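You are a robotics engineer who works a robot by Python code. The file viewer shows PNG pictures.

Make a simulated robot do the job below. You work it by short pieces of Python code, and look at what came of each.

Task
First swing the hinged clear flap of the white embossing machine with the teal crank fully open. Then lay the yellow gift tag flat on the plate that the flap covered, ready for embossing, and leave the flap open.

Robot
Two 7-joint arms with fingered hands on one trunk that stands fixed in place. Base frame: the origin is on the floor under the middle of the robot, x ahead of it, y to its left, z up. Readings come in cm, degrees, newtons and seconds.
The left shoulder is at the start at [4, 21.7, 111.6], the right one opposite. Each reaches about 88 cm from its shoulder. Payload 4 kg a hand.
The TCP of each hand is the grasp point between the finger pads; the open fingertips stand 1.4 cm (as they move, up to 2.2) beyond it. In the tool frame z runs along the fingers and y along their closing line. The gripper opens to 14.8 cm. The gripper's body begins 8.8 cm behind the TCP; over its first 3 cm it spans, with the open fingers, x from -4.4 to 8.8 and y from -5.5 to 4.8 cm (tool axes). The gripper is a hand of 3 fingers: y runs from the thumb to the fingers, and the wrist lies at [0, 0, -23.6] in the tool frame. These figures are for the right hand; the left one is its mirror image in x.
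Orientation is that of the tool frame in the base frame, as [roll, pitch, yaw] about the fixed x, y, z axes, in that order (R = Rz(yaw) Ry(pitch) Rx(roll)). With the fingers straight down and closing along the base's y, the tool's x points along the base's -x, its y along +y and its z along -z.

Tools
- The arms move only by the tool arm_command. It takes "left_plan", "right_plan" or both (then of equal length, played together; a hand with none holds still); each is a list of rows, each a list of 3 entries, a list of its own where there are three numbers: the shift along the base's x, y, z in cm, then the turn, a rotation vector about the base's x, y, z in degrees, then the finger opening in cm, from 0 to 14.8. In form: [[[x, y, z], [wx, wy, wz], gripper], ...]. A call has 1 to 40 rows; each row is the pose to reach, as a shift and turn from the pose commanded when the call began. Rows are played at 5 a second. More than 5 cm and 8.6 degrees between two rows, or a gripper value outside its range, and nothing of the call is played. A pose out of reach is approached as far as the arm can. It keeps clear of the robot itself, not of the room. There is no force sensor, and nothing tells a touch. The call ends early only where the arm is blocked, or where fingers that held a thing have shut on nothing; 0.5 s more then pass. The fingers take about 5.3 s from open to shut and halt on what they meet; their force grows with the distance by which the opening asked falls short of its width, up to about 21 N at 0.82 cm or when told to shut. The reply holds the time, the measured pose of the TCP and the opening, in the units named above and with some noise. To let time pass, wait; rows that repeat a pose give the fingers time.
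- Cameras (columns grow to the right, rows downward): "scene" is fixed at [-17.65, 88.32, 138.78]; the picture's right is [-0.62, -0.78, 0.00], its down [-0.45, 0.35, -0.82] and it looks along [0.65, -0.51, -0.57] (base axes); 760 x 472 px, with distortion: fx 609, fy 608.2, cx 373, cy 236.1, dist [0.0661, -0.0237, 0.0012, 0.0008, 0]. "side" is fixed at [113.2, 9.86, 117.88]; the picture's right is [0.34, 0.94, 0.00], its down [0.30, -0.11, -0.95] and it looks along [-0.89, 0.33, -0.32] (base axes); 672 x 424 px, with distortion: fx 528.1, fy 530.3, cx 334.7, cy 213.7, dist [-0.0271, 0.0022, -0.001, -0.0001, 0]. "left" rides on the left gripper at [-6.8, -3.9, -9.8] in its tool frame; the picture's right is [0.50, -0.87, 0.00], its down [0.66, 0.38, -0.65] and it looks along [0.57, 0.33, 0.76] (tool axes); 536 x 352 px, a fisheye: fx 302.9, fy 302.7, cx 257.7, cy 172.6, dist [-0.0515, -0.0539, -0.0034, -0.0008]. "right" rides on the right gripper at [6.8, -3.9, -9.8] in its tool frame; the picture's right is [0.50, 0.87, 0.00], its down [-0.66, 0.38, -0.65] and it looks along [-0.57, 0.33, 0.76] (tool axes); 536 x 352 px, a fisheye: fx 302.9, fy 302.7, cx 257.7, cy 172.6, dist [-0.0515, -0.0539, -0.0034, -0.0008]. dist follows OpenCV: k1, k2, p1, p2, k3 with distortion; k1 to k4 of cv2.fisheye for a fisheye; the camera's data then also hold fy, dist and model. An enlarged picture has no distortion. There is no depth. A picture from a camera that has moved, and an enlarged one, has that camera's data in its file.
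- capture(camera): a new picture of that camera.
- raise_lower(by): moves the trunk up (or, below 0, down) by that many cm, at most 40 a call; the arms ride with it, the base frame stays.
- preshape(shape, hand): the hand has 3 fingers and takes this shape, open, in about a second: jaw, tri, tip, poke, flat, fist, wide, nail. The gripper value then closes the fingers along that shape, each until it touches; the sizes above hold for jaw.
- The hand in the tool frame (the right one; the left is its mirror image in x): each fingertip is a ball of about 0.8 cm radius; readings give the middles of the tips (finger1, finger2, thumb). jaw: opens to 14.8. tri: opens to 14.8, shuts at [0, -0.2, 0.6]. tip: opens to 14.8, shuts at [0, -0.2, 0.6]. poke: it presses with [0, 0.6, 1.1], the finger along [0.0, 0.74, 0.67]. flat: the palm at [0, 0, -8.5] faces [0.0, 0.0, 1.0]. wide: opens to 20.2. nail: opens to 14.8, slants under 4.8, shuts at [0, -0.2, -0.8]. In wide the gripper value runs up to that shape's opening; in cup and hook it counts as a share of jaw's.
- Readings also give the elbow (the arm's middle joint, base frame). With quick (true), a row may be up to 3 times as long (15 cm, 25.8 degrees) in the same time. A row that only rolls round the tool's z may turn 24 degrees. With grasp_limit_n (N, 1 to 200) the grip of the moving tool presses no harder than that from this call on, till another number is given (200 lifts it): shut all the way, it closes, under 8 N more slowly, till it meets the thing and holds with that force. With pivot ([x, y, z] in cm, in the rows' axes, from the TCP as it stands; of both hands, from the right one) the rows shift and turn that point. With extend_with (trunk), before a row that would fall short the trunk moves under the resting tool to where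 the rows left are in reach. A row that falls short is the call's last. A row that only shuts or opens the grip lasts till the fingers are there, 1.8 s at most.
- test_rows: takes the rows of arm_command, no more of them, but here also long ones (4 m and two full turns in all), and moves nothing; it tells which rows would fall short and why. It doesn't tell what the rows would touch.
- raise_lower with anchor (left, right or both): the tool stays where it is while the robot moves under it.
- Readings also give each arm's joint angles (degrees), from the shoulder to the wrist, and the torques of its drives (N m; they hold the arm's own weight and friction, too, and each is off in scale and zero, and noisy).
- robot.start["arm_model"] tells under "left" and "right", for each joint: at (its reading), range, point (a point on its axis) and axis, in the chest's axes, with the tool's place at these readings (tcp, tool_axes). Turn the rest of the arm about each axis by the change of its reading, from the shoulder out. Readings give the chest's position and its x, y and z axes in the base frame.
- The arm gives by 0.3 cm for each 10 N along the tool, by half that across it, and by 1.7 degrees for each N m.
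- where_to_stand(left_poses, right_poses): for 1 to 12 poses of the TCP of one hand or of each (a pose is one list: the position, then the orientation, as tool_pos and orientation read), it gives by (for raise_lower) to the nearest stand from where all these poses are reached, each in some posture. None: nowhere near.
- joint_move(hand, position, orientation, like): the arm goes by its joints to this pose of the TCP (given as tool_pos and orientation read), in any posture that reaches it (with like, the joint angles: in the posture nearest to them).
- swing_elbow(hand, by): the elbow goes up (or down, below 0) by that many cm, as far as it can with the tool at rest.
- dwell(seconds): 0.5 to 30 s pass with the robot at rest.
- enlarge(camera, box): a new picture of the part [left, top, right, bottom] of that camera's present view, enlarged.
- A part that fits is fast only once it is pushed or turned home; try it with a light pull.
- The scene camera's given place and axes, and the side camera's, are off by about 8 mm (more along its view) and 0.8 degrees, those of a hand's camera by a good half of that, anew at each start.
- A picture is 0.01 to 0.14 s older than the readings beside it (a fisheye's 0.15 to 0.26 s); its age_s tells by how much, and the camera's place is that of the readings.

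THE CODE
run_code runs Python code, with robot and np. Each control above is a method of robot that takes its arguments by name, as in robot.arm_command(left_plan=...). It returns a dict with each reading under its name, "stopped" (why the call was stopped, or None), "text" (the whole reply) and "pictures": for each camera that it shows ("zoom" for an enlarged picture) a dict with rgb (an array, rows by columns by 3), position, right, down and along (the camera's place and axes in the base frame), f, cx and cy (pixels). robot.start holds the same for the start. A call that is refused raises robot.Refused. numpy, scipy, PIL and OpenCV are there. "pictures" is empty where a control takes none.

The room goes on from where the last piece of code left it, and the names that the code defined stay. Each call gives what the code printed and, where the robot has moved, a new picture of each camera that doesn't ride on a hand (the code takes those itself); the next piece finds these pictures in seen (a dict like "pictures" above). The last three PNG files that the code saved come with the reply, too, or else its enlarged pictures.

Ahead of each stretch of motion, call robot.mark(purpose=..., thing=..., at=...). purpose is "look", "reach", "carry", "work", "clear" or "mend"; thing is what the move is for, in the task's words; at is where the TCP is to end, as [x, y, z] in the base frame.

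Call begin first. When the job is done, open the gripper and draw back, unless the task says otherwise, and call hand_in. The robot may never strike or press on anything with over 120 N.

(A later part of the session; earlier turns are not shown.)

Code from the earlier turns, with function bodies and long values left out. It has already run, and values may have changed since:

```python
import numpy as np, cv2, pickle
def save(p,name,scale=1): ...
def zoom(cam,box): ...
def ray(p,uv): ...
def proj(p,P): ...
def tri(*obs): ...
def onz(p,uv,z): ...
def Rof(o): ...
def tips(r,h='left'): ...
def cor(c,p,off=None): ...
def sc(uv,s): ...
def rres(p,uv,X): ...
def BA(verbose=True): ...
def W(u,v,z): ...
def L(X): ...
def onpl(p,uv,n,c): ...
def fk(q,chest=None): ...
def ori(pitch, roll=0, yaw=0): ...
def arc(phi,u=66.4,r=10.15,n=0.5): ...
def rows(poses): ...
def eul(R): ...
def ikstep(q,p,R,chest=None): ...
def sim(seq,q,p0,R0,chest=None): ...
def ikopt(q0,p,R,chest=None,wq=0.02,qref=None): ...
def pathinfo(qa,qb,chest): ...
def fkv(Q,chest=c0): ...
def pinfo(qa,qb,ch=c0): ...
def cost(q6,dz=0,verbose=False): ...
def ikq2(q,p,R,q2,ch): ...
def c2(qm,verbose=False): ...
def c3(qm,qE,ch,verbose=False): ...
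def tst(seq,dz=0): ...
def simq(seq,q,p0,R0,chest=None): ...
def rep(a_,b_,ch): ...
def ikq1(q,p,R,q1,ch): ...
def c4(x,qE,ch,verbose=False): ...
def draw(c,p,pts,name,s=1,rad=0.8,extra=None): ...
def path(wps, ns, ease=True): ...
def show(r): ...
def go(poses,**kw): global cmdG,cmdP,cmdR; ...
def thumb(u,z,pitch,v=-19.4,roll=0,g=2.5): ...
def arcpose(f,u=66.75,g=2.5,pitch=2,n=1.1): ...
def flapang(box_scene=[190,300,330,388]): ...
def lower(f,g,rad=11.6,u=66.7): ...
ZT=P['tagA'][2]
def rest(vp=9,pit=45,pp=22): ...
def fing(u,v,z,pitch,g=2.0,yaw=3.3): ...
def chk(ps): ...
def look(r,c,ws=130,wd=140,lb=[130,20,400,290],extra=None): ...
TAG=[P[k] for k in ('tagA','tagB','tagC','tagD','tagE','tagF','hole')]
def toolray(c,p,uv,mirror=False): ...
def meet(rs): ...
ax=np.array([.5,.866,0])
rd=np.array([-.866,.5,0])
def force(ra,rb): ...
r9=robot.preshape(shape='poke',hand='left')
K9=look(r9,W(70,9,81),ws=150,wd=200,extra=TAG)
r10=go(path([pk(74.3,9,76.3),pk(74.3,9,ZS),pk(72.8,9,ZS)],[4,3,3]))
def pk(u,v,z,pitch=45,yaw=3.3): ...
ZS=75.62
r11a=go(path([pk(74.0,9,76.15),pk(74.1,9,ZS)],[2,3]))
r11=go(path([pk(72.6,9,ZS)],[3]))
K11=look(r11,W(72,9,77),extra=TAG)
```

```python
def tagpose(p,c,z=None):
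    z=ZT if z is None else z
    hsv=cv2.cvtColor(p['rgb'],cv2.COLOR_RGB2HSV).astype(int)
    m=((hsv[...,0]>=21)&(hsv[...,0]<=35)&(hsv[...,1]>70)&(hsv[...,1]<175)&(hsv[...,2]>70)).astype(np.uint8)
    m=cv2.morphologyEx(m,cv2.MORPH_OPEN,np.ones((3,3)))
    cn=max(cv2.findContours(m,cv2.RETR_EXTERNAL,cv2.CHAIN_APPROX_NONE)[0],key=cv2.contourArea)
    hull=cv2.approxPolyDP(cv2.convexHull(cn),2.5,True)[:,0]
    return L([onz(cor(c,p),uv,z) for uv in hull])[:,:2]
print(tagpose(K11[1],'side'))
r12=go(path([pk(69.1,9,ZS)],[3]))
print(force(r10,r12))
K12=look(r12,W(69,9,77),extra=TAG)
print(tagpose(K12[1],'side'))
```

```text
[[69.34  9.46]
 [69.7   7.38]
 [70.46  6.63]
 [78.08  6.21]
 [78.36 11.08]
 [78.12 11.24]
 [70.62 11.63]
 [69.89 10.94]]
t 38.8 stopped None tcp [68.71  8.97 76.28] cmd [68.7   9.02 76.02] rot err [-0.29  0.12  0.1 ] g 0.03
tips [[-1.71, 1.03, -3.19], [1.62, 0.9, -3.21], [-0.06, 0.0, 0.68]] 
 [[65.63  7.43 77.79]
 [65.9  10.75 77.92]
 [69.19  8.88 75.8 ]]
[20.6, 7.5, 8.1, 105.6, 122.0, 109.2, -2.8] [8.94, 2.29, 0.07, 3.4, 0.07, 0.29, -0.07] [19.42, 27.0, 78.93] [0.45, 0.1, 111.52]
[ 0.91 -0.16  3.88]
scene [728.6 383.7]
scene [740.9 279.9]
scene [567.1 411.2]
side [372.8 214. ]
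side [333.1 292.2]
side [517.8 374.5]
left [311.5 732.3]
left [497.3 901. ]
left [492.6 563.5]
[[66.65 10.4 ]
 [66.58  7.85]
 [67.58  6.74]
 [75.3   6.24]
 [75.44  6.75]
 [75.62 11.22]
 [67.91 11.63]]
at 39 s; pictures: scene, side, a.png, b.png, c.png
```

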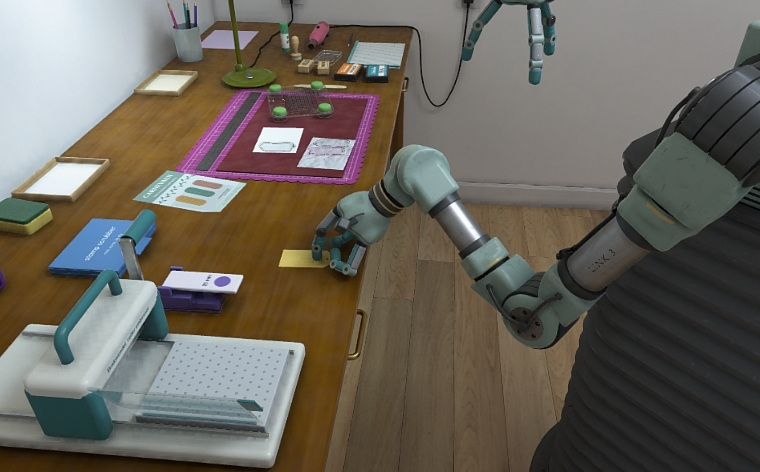

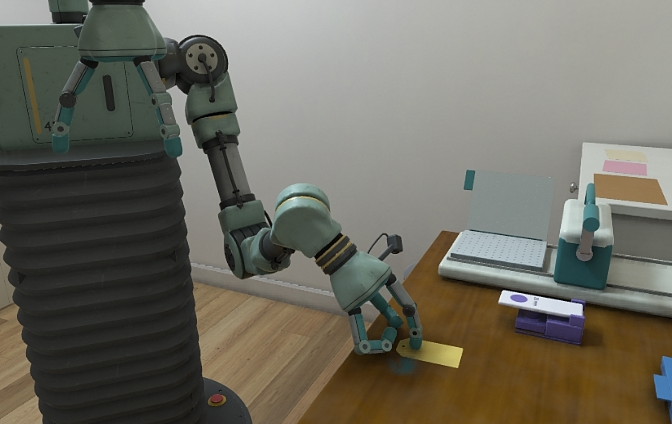

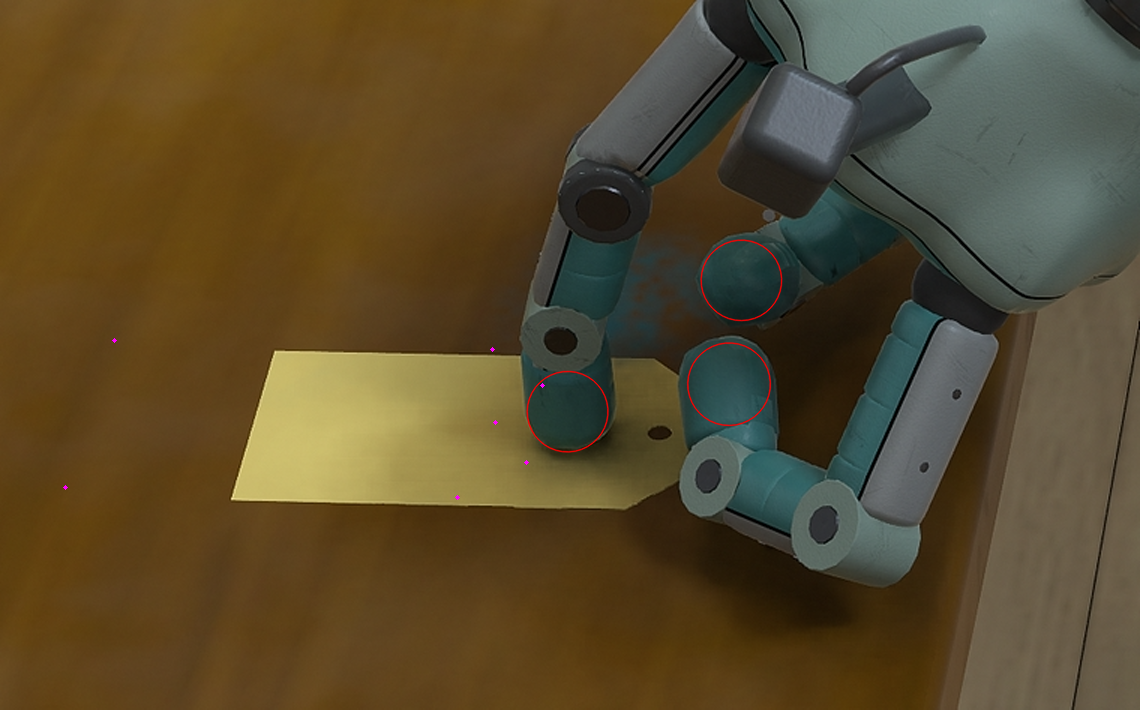

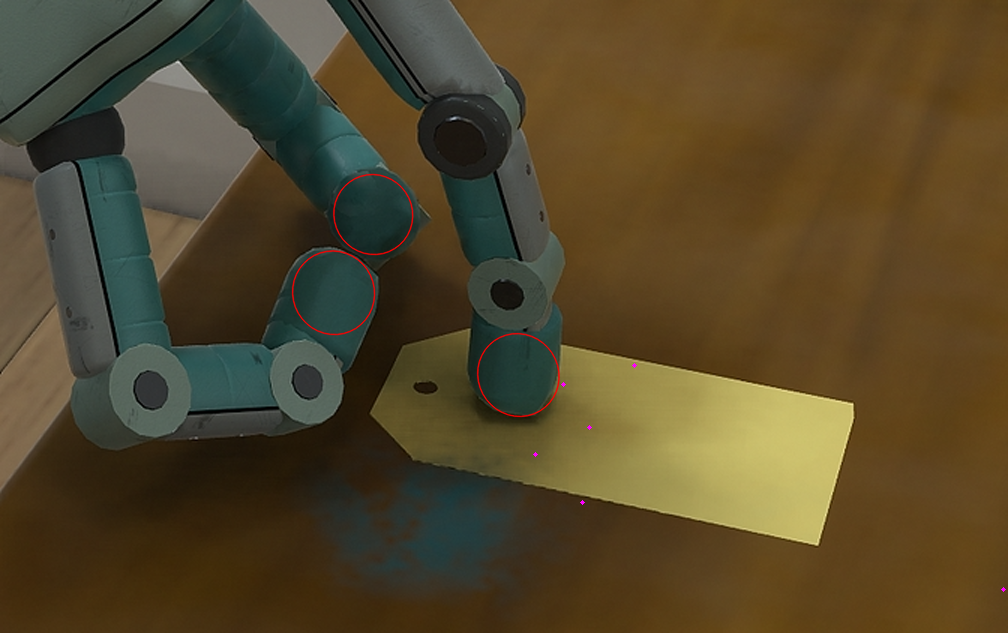

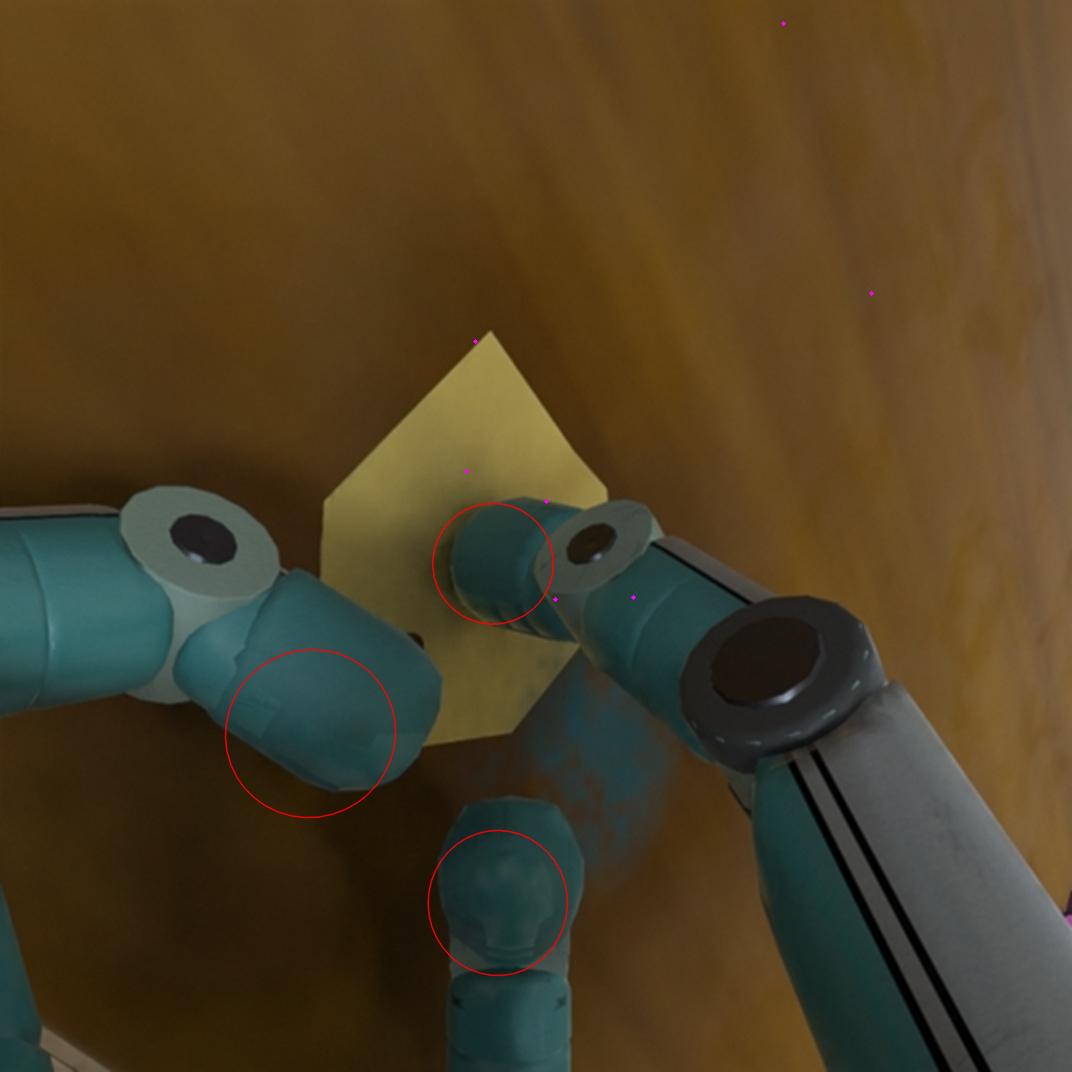

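```python
ZS=75.69
r13=go(path([pk(64.0,9,ZS),pk(64.0,9,76.7)],[5,3]))
K13=look(r13,W(65,9,76))
print(tagpose(K13[1],'side'));print(tagpose(K13[0],'scene'))
```

```text
t 40.8 stopped None tcp [63.63  9.05 77.12] cmd [63.6   9.02 77.1 ] rot err [-0.21 -0.19  0.1 ] g 0.03
tips [[-1.71, 1.03, -3.19], [1.62, 0.9, -3.21], [-0.06, 0.0, 0.68]] 
 [[60.55  7.51 78.65]
 [60.83 10.83 78.77]
 [64.1   8.96 76.64]]
[16.6, 4.4, 5.2, 115.6, 113.7, 118.4, -8.0] [10.21, 2.15, 0.05, 4.29, -0.32, -0.33, -0.08] [17.44, 24.69, 77.6] [0.47, 0.11, 111.5]
scene [787. 308.]
scene [792.9 204.2]
scene [618.4 337.3]
side [326.8 128.9]
side [278.7 202.5]
side [462.5 284.8]
left [315.8 722. ]
left [498.7 889.6]
left [494.  557.3]
[[64.01 10.33]
 [63.98  7.81]
 [65.2   6.58]
 [72.83  6.37]
 [73.01 11.16]
 [72.89 11.37]
 [65.26 11.61]]
[[72.89  6.43]
 [73.04 11.42]
 [65.3  11.62]
 [64.04  9.7 ]
 [63.98  7.81]
 [65.22  6.57]]
at 41 s; pictures: scene, side, a.png, b.png, c.png
```

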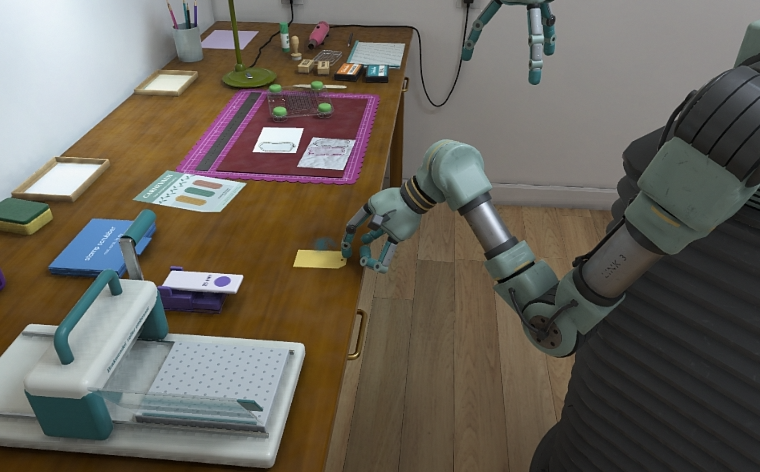

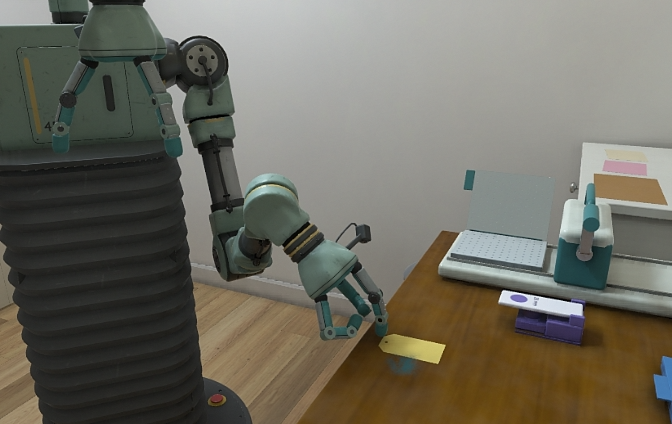

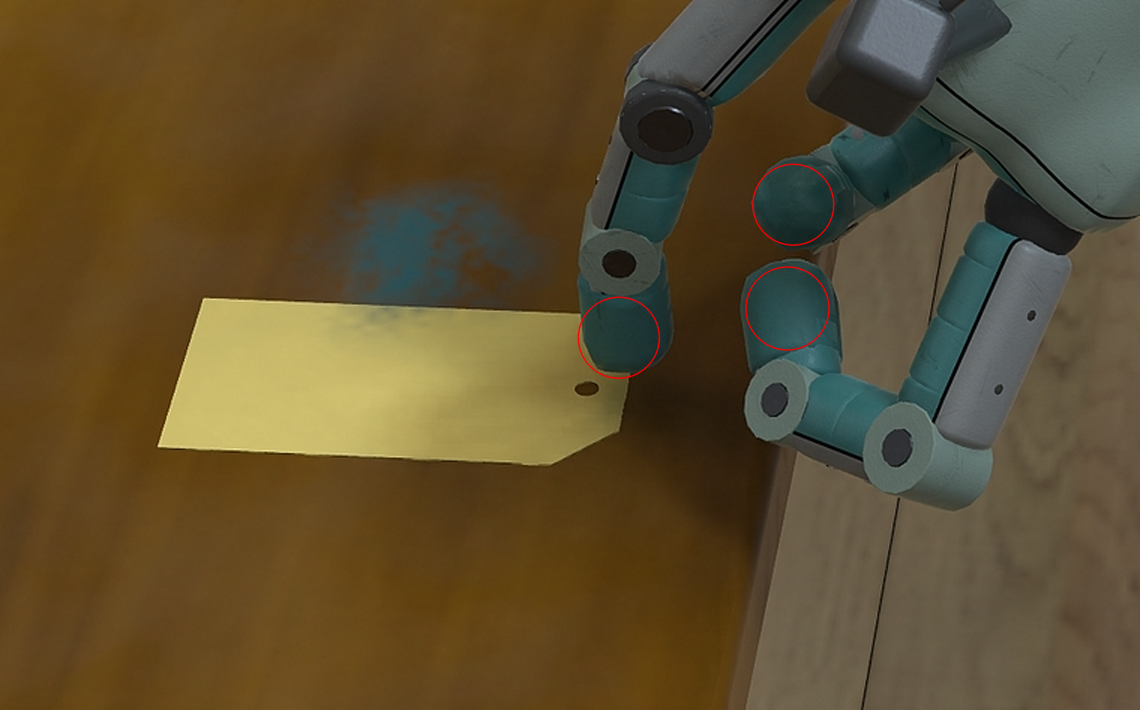

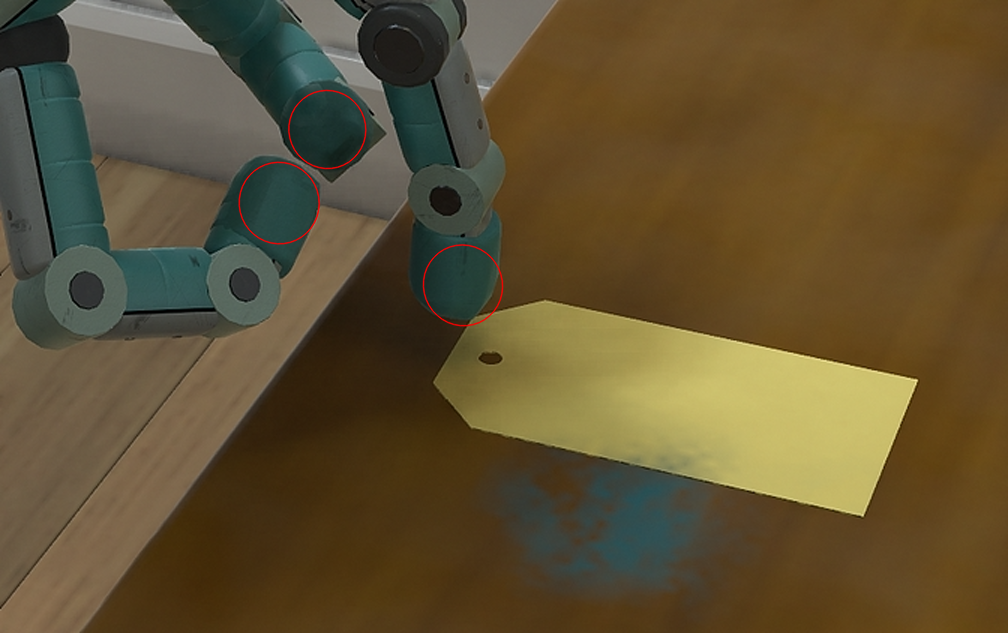

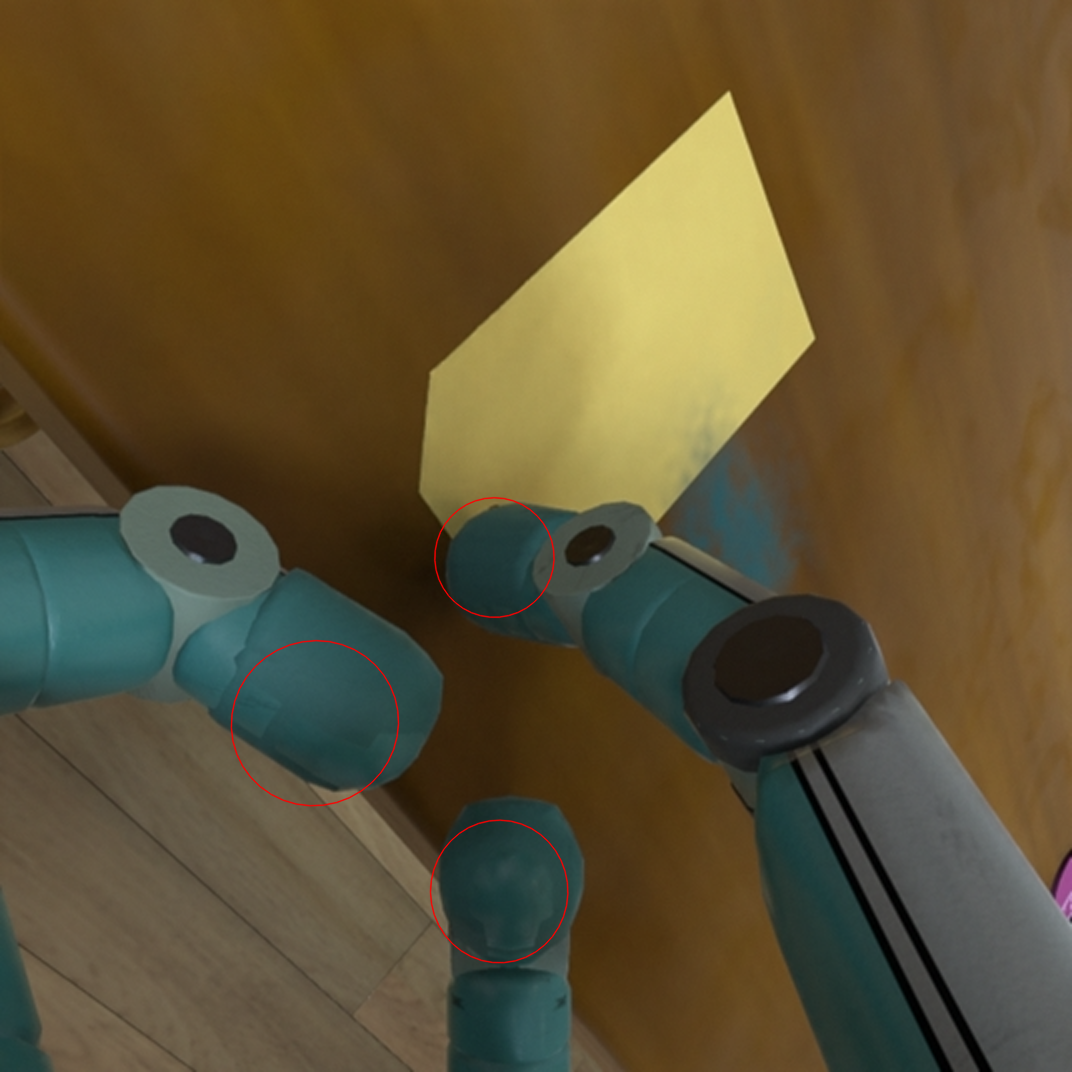

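```python
ZS=75.6
r14=go(path([pk(70.6,8.95,76.7),pk(71.1,8.95,ZS),pk(65.1,9.05,ZS)],[4,3,4]))
print(force(r13,r14))
K14=look(r14,W(64,9,76))
print(tagpose(K14[1],'side'));print(tagpose(K14[0],'scene'))
```

```text
t 43.6 stopped None tcp [64.76  9.22 76.07] cmd [64.7   9.07 76.  ] rot err [-0.31 -0.08 -0.  ] g 0.03
tips [[-1.71, 1.03, -3.19], [1.62, 0.9, -3.21], [-0.03, -0.11, 0.64]] 
 [[61.69  7.68 77.59]
 [61.96 11.   77.72]
 [65.29  9.16 75.69]]
[16.7, 5.0, 5.6, 112.7, 116.5, 114.4, -4.8] [8.57, 1.46, -0.39, 3.43, 0.02, 0.19, -0.07] [17.36, 24.99, 77.68] [0.44, 0.09, 111.52]
[ 1.29 -0.15  2.39]
scene [677.8 343.9]
scene [685.3 239.7]
scene [509.4 366.1]
side [424.7 195.9]
side [378.1 271.8]
side [564.2 350.4]
left [336.5 707.5]
left [513.6 876. ]
left [514.7 549.2]
[[61.77 10.2 ]
 [61.68  9.63]
 [62.09  7.4 ]
 [62.98  6.62]
 [70.51  6.39]
 [70.7  11.29]
 [70.5  11.43]
 [62.94 11.62]
 [62.28 10.98]]
[[70.73 11.39]
 [63.06 11.64]
 [62.5   8.8 ]
 [62.4   7.14]
 [62.78  6.67]
 [70.57  6.37]]
at 44 s; pictures: scene, side, a.png, b.png, c.png
```

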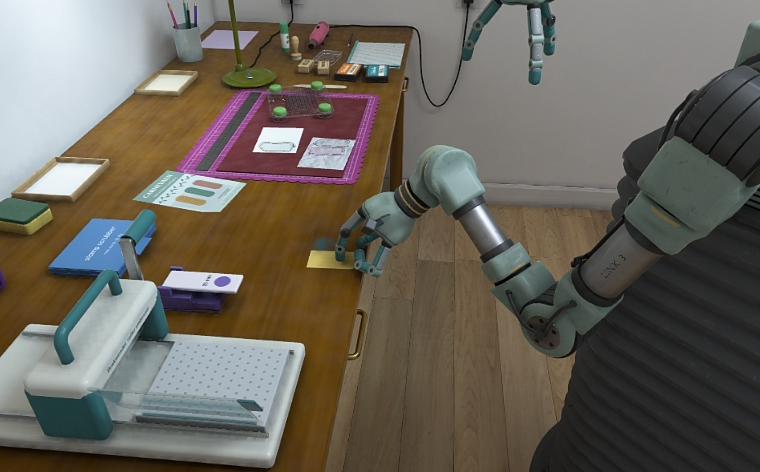

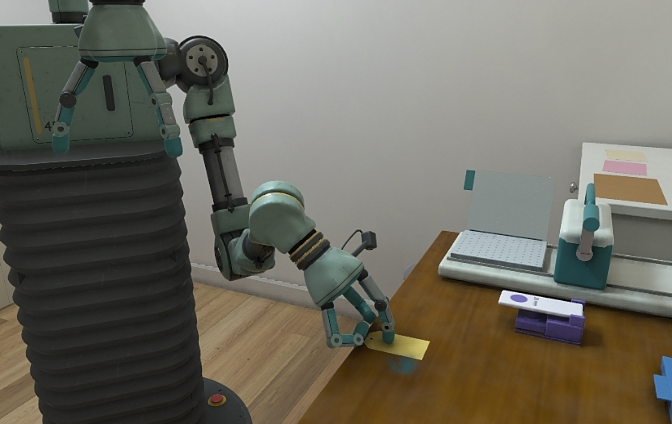

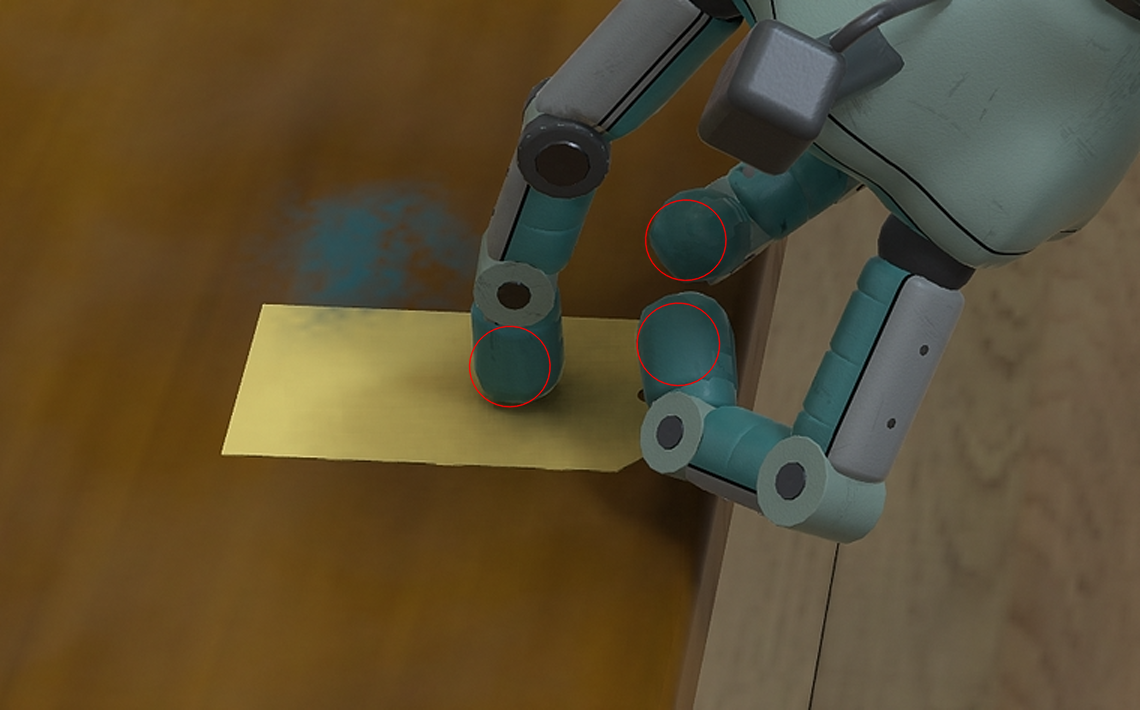

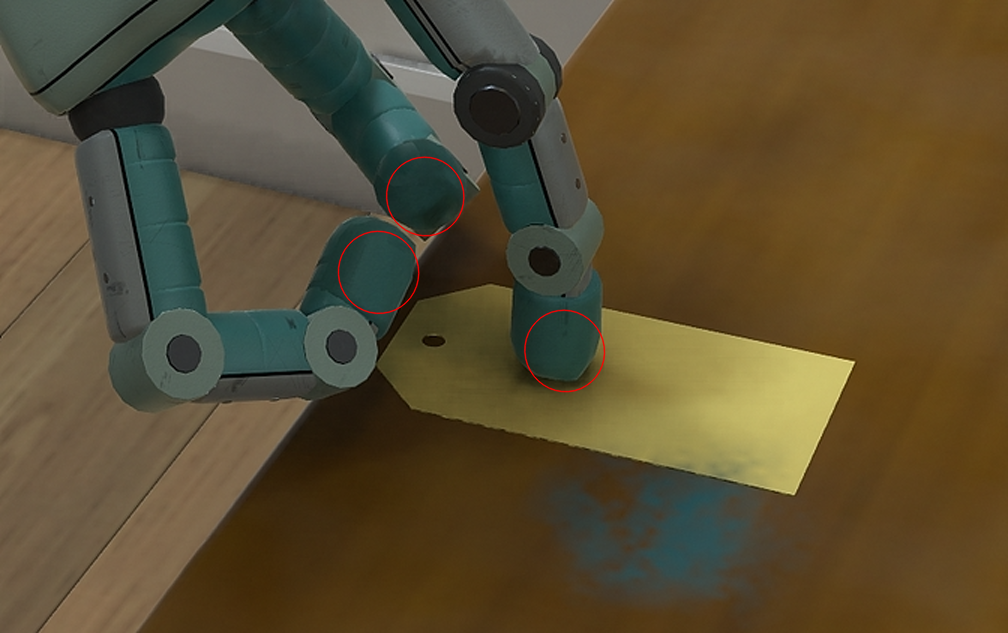

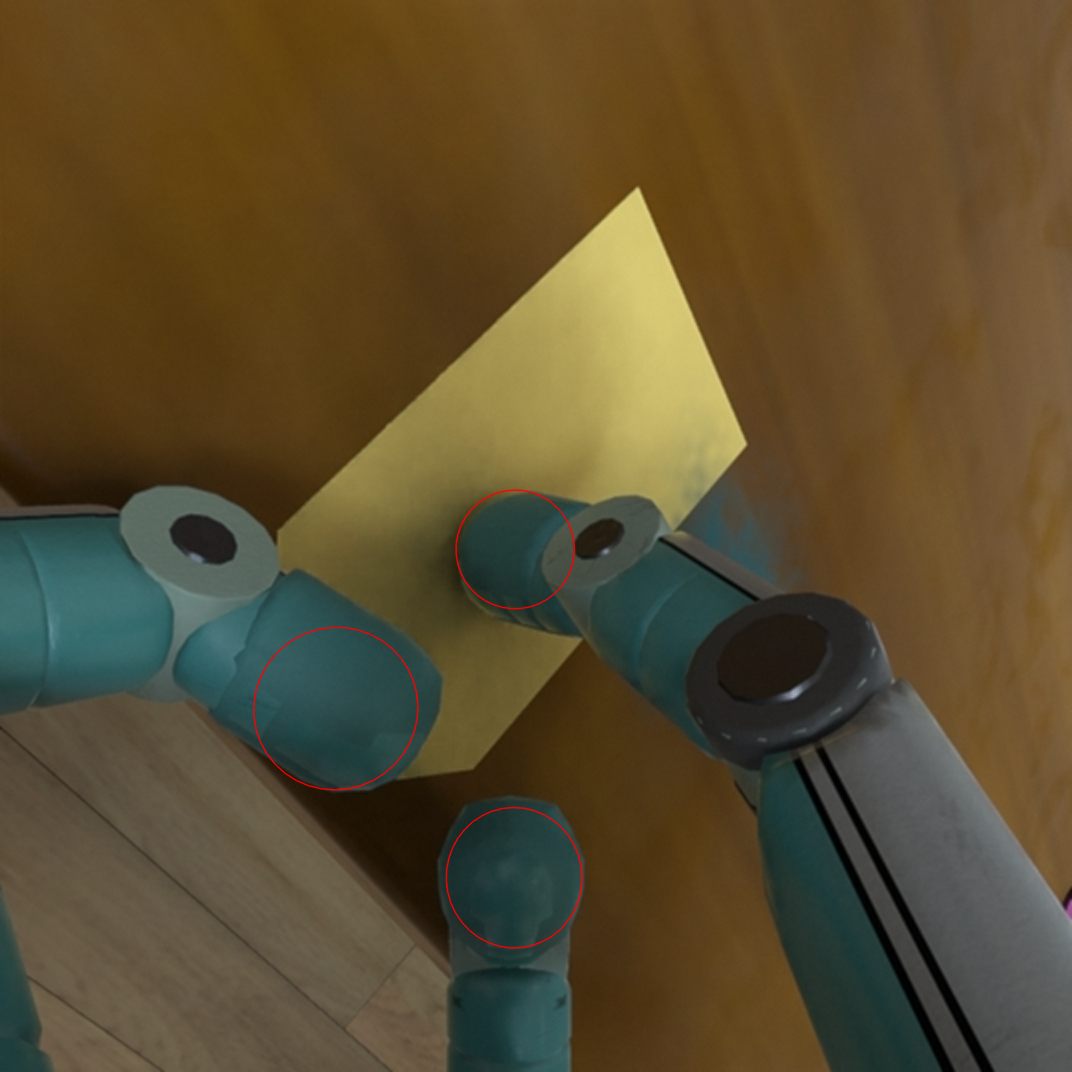

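```python
ZS=75.38
r15=go(path([pk(65.1,9.05,ZS,44),pk(61.8,9.05,ZS,40)],[1,6]))
print(force(r13,r15))
K15=look(r15,W(62,9,76))
print(tagpose(K15[1],'side'));print(tagpose(K15[0],'scene'))
```

```text
t 45.6 stopped None tcp [61.41  9.1  76.1 ] cmd [61.36  9.08 75.75] rot err [-0.19  0.21  0.1 ] g 0.03
tips [[-1.71, 1.03, -3.19], [1.62, 0.9, -3.21], [-0.03, -0.11, 0.64]] 
 [[58.21  7.57 77.34]
 [58.47 10.89 77.47]
 [61.97  9.04 75.77]]
[10.9, 2.0, 2.2, 117.9, 112.5, 109.1, 0.3] [5.31, -0.12, -0.58, 2.86, 0.29, 0.65, -0.09] [14.0, 23.08, 76.36] [0.41, 0.07, 111.52]
[3.96 0.63 4.08]
scene [759.7 359. ]
scene [763.  253.9]
scene [577.8 367.4]
side [365.9 191.4]
side [314.  264.7]
side [506.5 329.5]
left [345.3 714.5]
left [522.9 884.2]
left [524.7 552.8]
[[61.36 10.35]
 [61.36  9.86]
 [62.11  7.04]
 [62.62  6.62]
 [70.04  6.45]
 [70.27  6.59]
 [70.34 11.36]
 [70.09 11.53]
 [62.58 11.63]]
[[70.31  6.58]
 [70.42 11.58]
 [63.11 11.63]
 [61.36  8.37]
 [61.41  7.77]
 [62.51  6.65]]
at 46 s; pictures: scene, side, a.png, b.png, c.png
```

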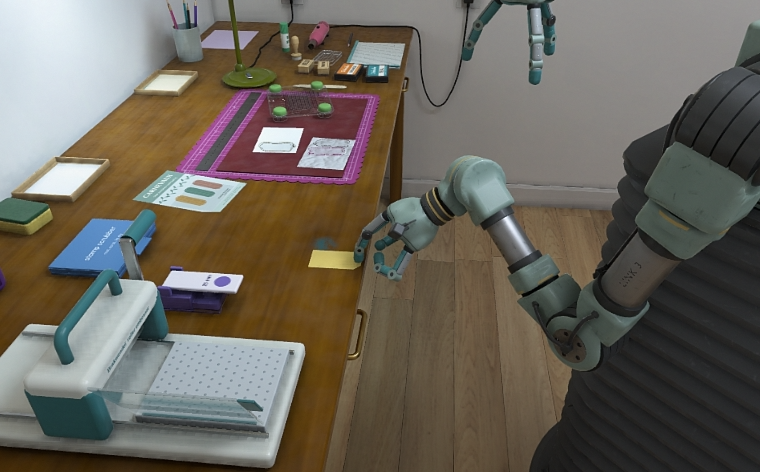

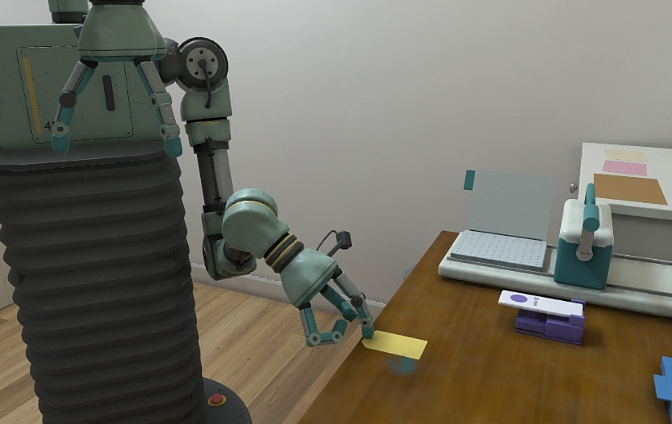

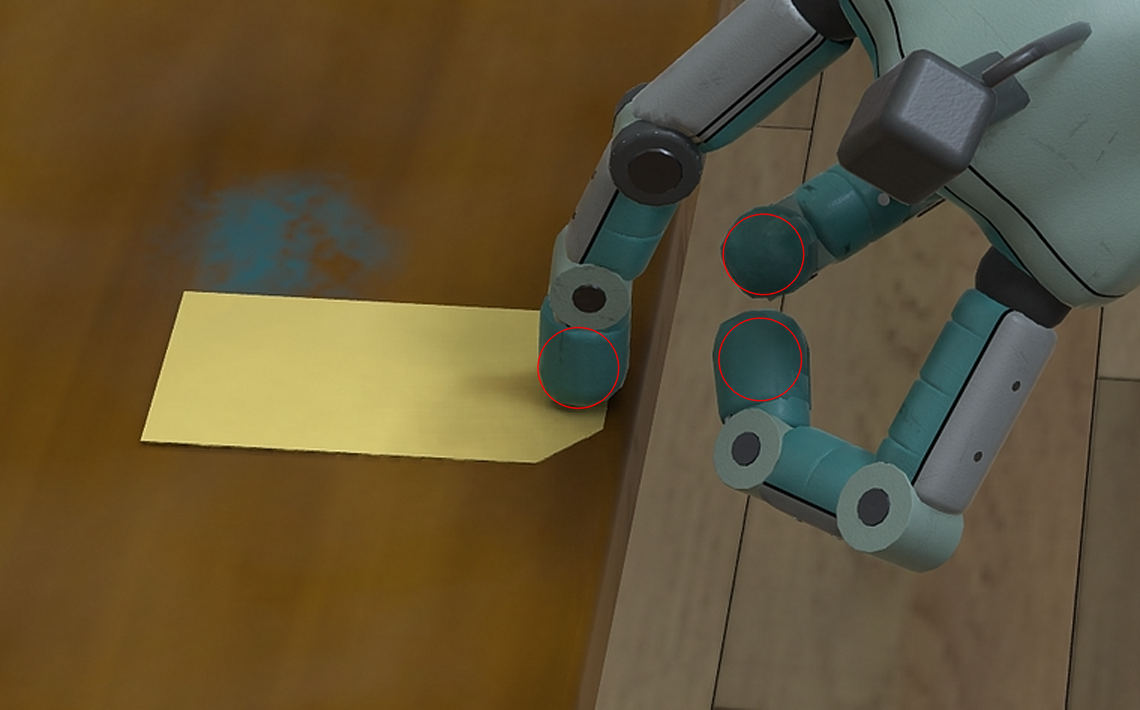

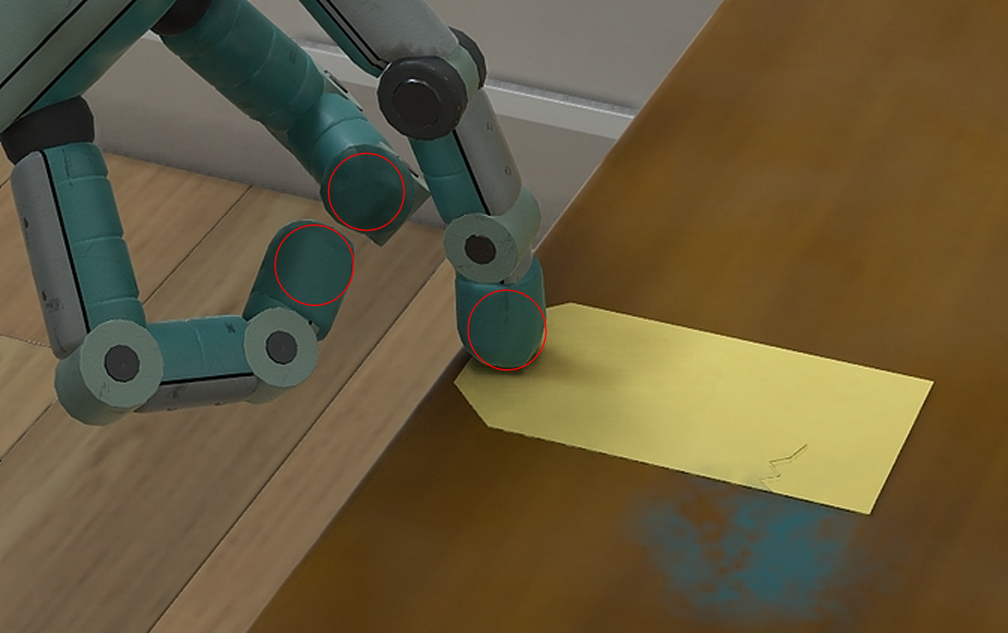

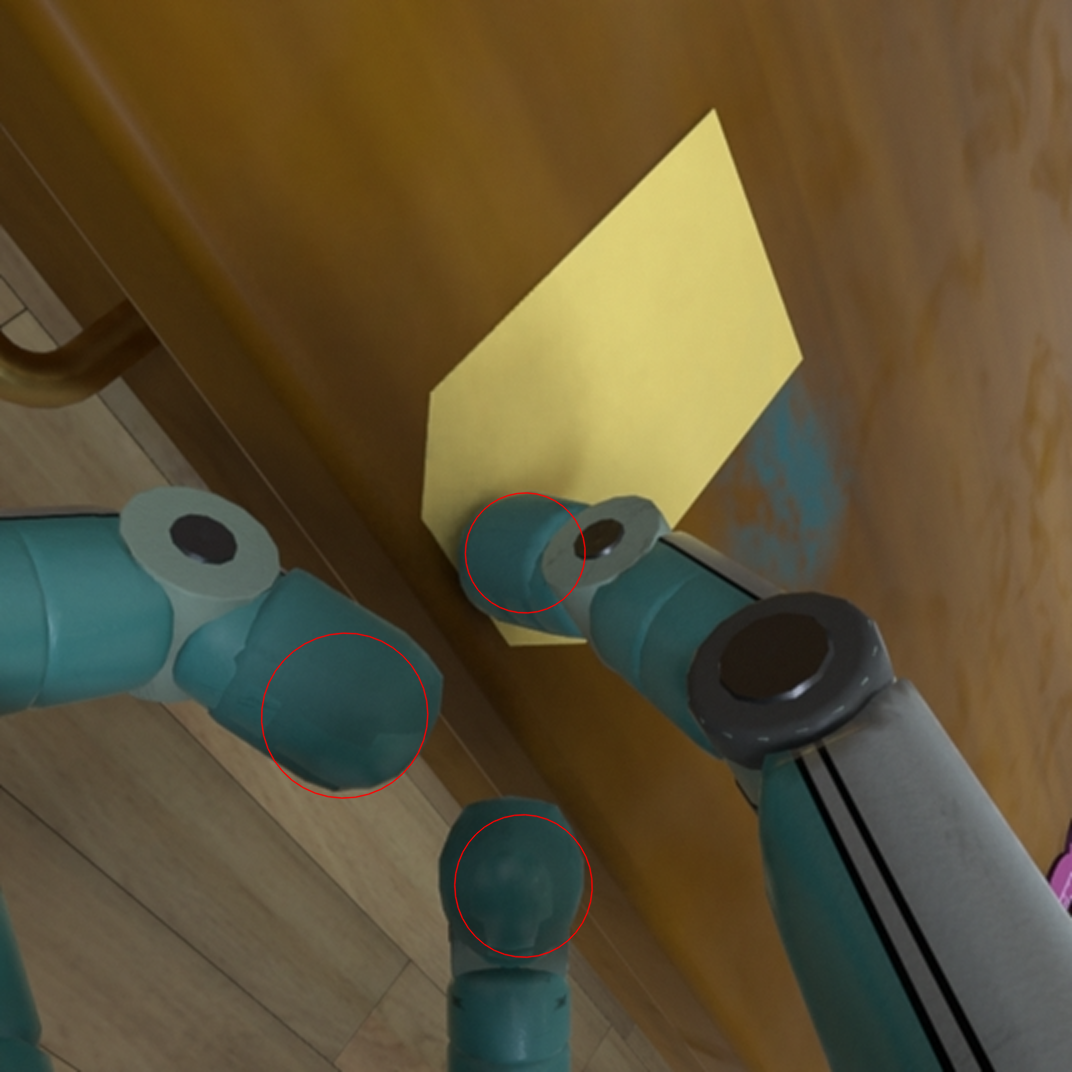

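```python
ZS=75.62
robot.mark(purpose='mend',thing='yellow gift tag',at=list(map(float,pk(71.0,9.05,ZS,47)[0])))
r16a=go(path([pk(62.0,9.05,76.7,43),pk(70.6,9.05,76.8,47),pk(71.0,9.05,ZS,47)],[3,5,3]))
robot.mark(purpose='work',thing='yellow gift tag',at=list(map(float,pk(67.0,9.1,ZS,47)[0])))
r16=go(path([pk(67.0,9.1,ZS,47)],[7]))
print(force(r13,r16))
K16=look(r16,W(63,9,76))
print(tagpose(K16[1],'side'));print(tagpose(K16[0],'scene'))
```

```text
t 48.1 stopped None tcp [70.53  9.15 76.2 ] cmd [70.61  9.07 76.04] rot err [0.11 0.09 0.2 ] g 0.03
tips [[-1.71, 1.03, -3.19], [1.62, 0.9, -3.21], [-0.02, -0.01, 0.61]] 
 [[67.5   7.63 77.83]
 [67.78 10.95 77.93]
 [70.95  9.11 75.76]]
[23.8, 7.6, 10.3, 101.4, 123.1, 109.0, -4.8] [10.32, 3.05, 0.43, 3.67, -0.05, -0.26, 0.02] [21.21, 27.08, 79.73] [0.48, 0.12, 111.52]
t 50.1 stopped None tcp [66.61  9.16 76.14] cmd [66.61  9.12 76.04] rot err [0.02 0.3  0.2 ] g 0.03
tips [[-1.71, 1.03, -3.19], [1.62, 0.9, -3.21], [-0.01, -0.05, 0.61]] 
 [[63.57  7.63 77.76]
 [63.86 10.95 77.86]
 [67.06  9.12 75.73]]
[19.7, 5.7, 7.8, 108.8, 118.5, 114.1, -6.3] [8.2, 1.63, -0.06, 3.2, 0.13, 0.32, -0.04] [19.06, 25.68, 78.38] [0.45, 0.09, 111.53]
[ 1.19 -0.21  3.3 ]
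scene [537.2 332.9]
scene [546.5 230. ]
scene [377.2 360.7]
side [554.7 221.6]
side [511.7 299.8]
side [692.3 382.3]
left [326.3 731.3]
left [509.4 899.4]
left [509. 567.]
[[63.78  6.98]
 [64.14  6.69]
 [65.45  6.68]
 [66.72 10.36]
 [66.73 11.59]
 [64.3  11.65]
 [63.55  9.54]]
[[66.76 11.69]
 [65.21 11.69]
 [64.11  6.73]
 [66.66  6.67]]
at 50 s; pictures: scene, side, a.png, b.png, c.png
```

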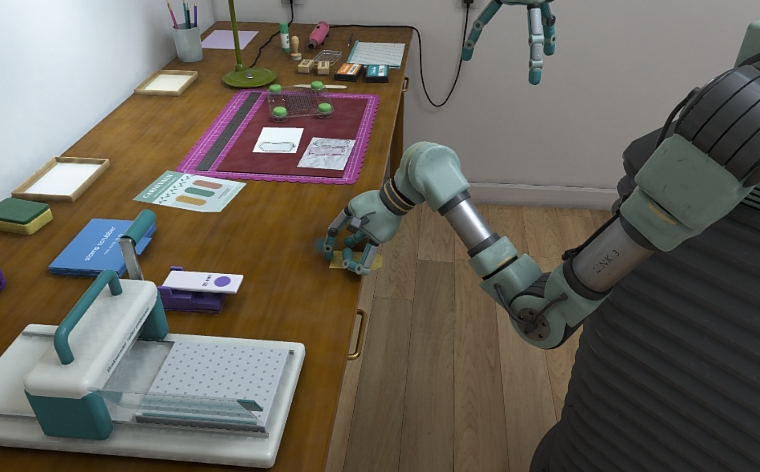

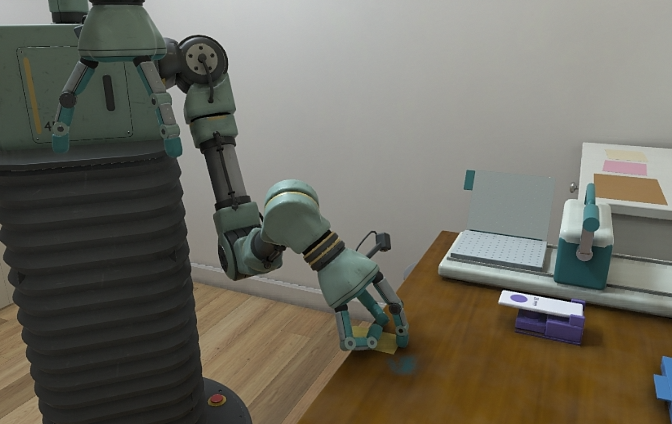

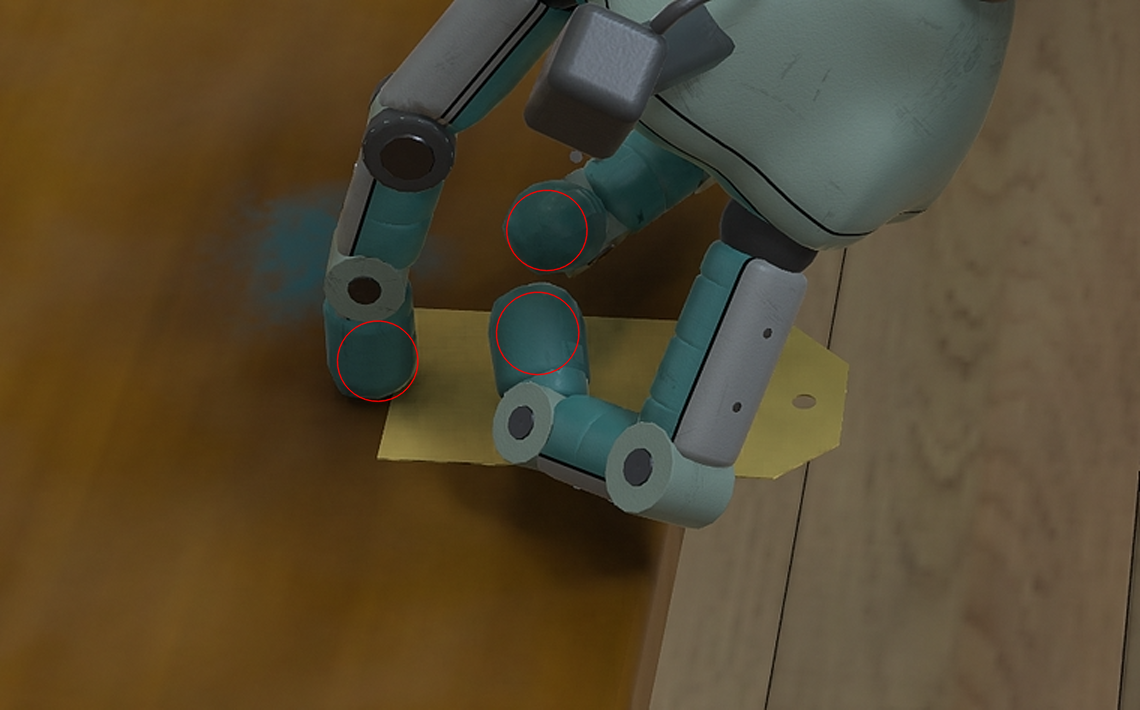

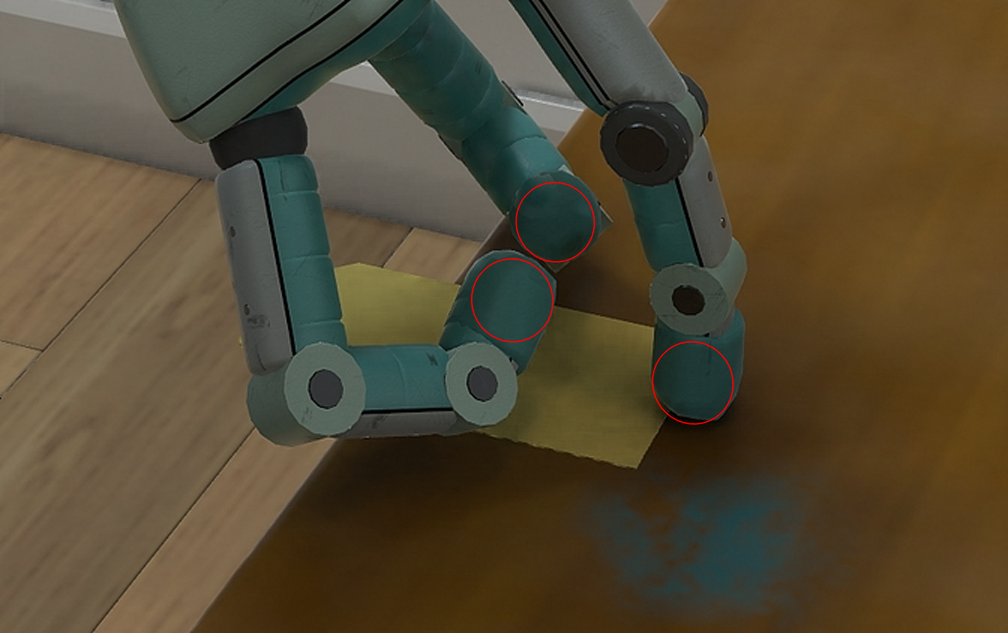

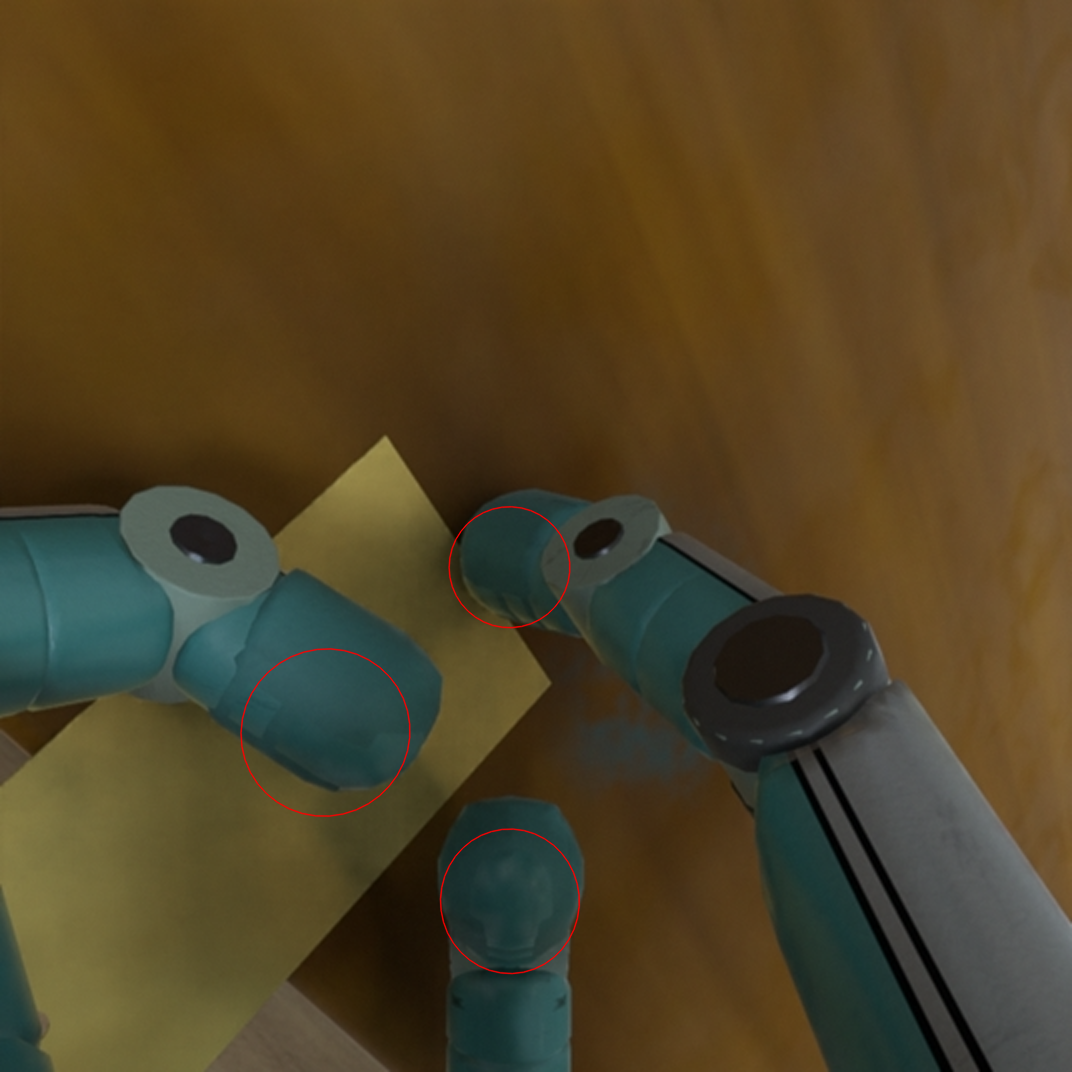

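```python
print(L([onz(cor('scene',K16[0]),sc(uv,1.5),ZT) for uv in [(848,364),(840,445),(774,479),(378,459)]]))
YA=1.0
wp=[pk(67.0,9.1,77.0,46),(W(62.5,9.15,80.8),ori(33,180,2),0),(W(58.5,9.2,82),ori(16,180,YA),0)]
later=[(W(58.7,9.25,74.9),ori(2,180,YA),0),(W(59,9,78),ori(2,180,YA),0),(W(61,3,83),ori(5,180),0),(W(66,-10,85),ori(10,180),0),(W(72.5,-23,82),ori(22,180),0),(W(72.5,-23,83),ori(35,180),0)]
t_=tst(wp+later)['text'].split('\n')[0];print(t_)
```

```text
[[57.79 10.66 75.2 ]
 [57.69  7.98 75.2 ]
 [58.87  6.77 75.2 ]
 [66.65  6.63 75.2 ]]
every row is in reach
at 50 s; pictures: scene, side
```

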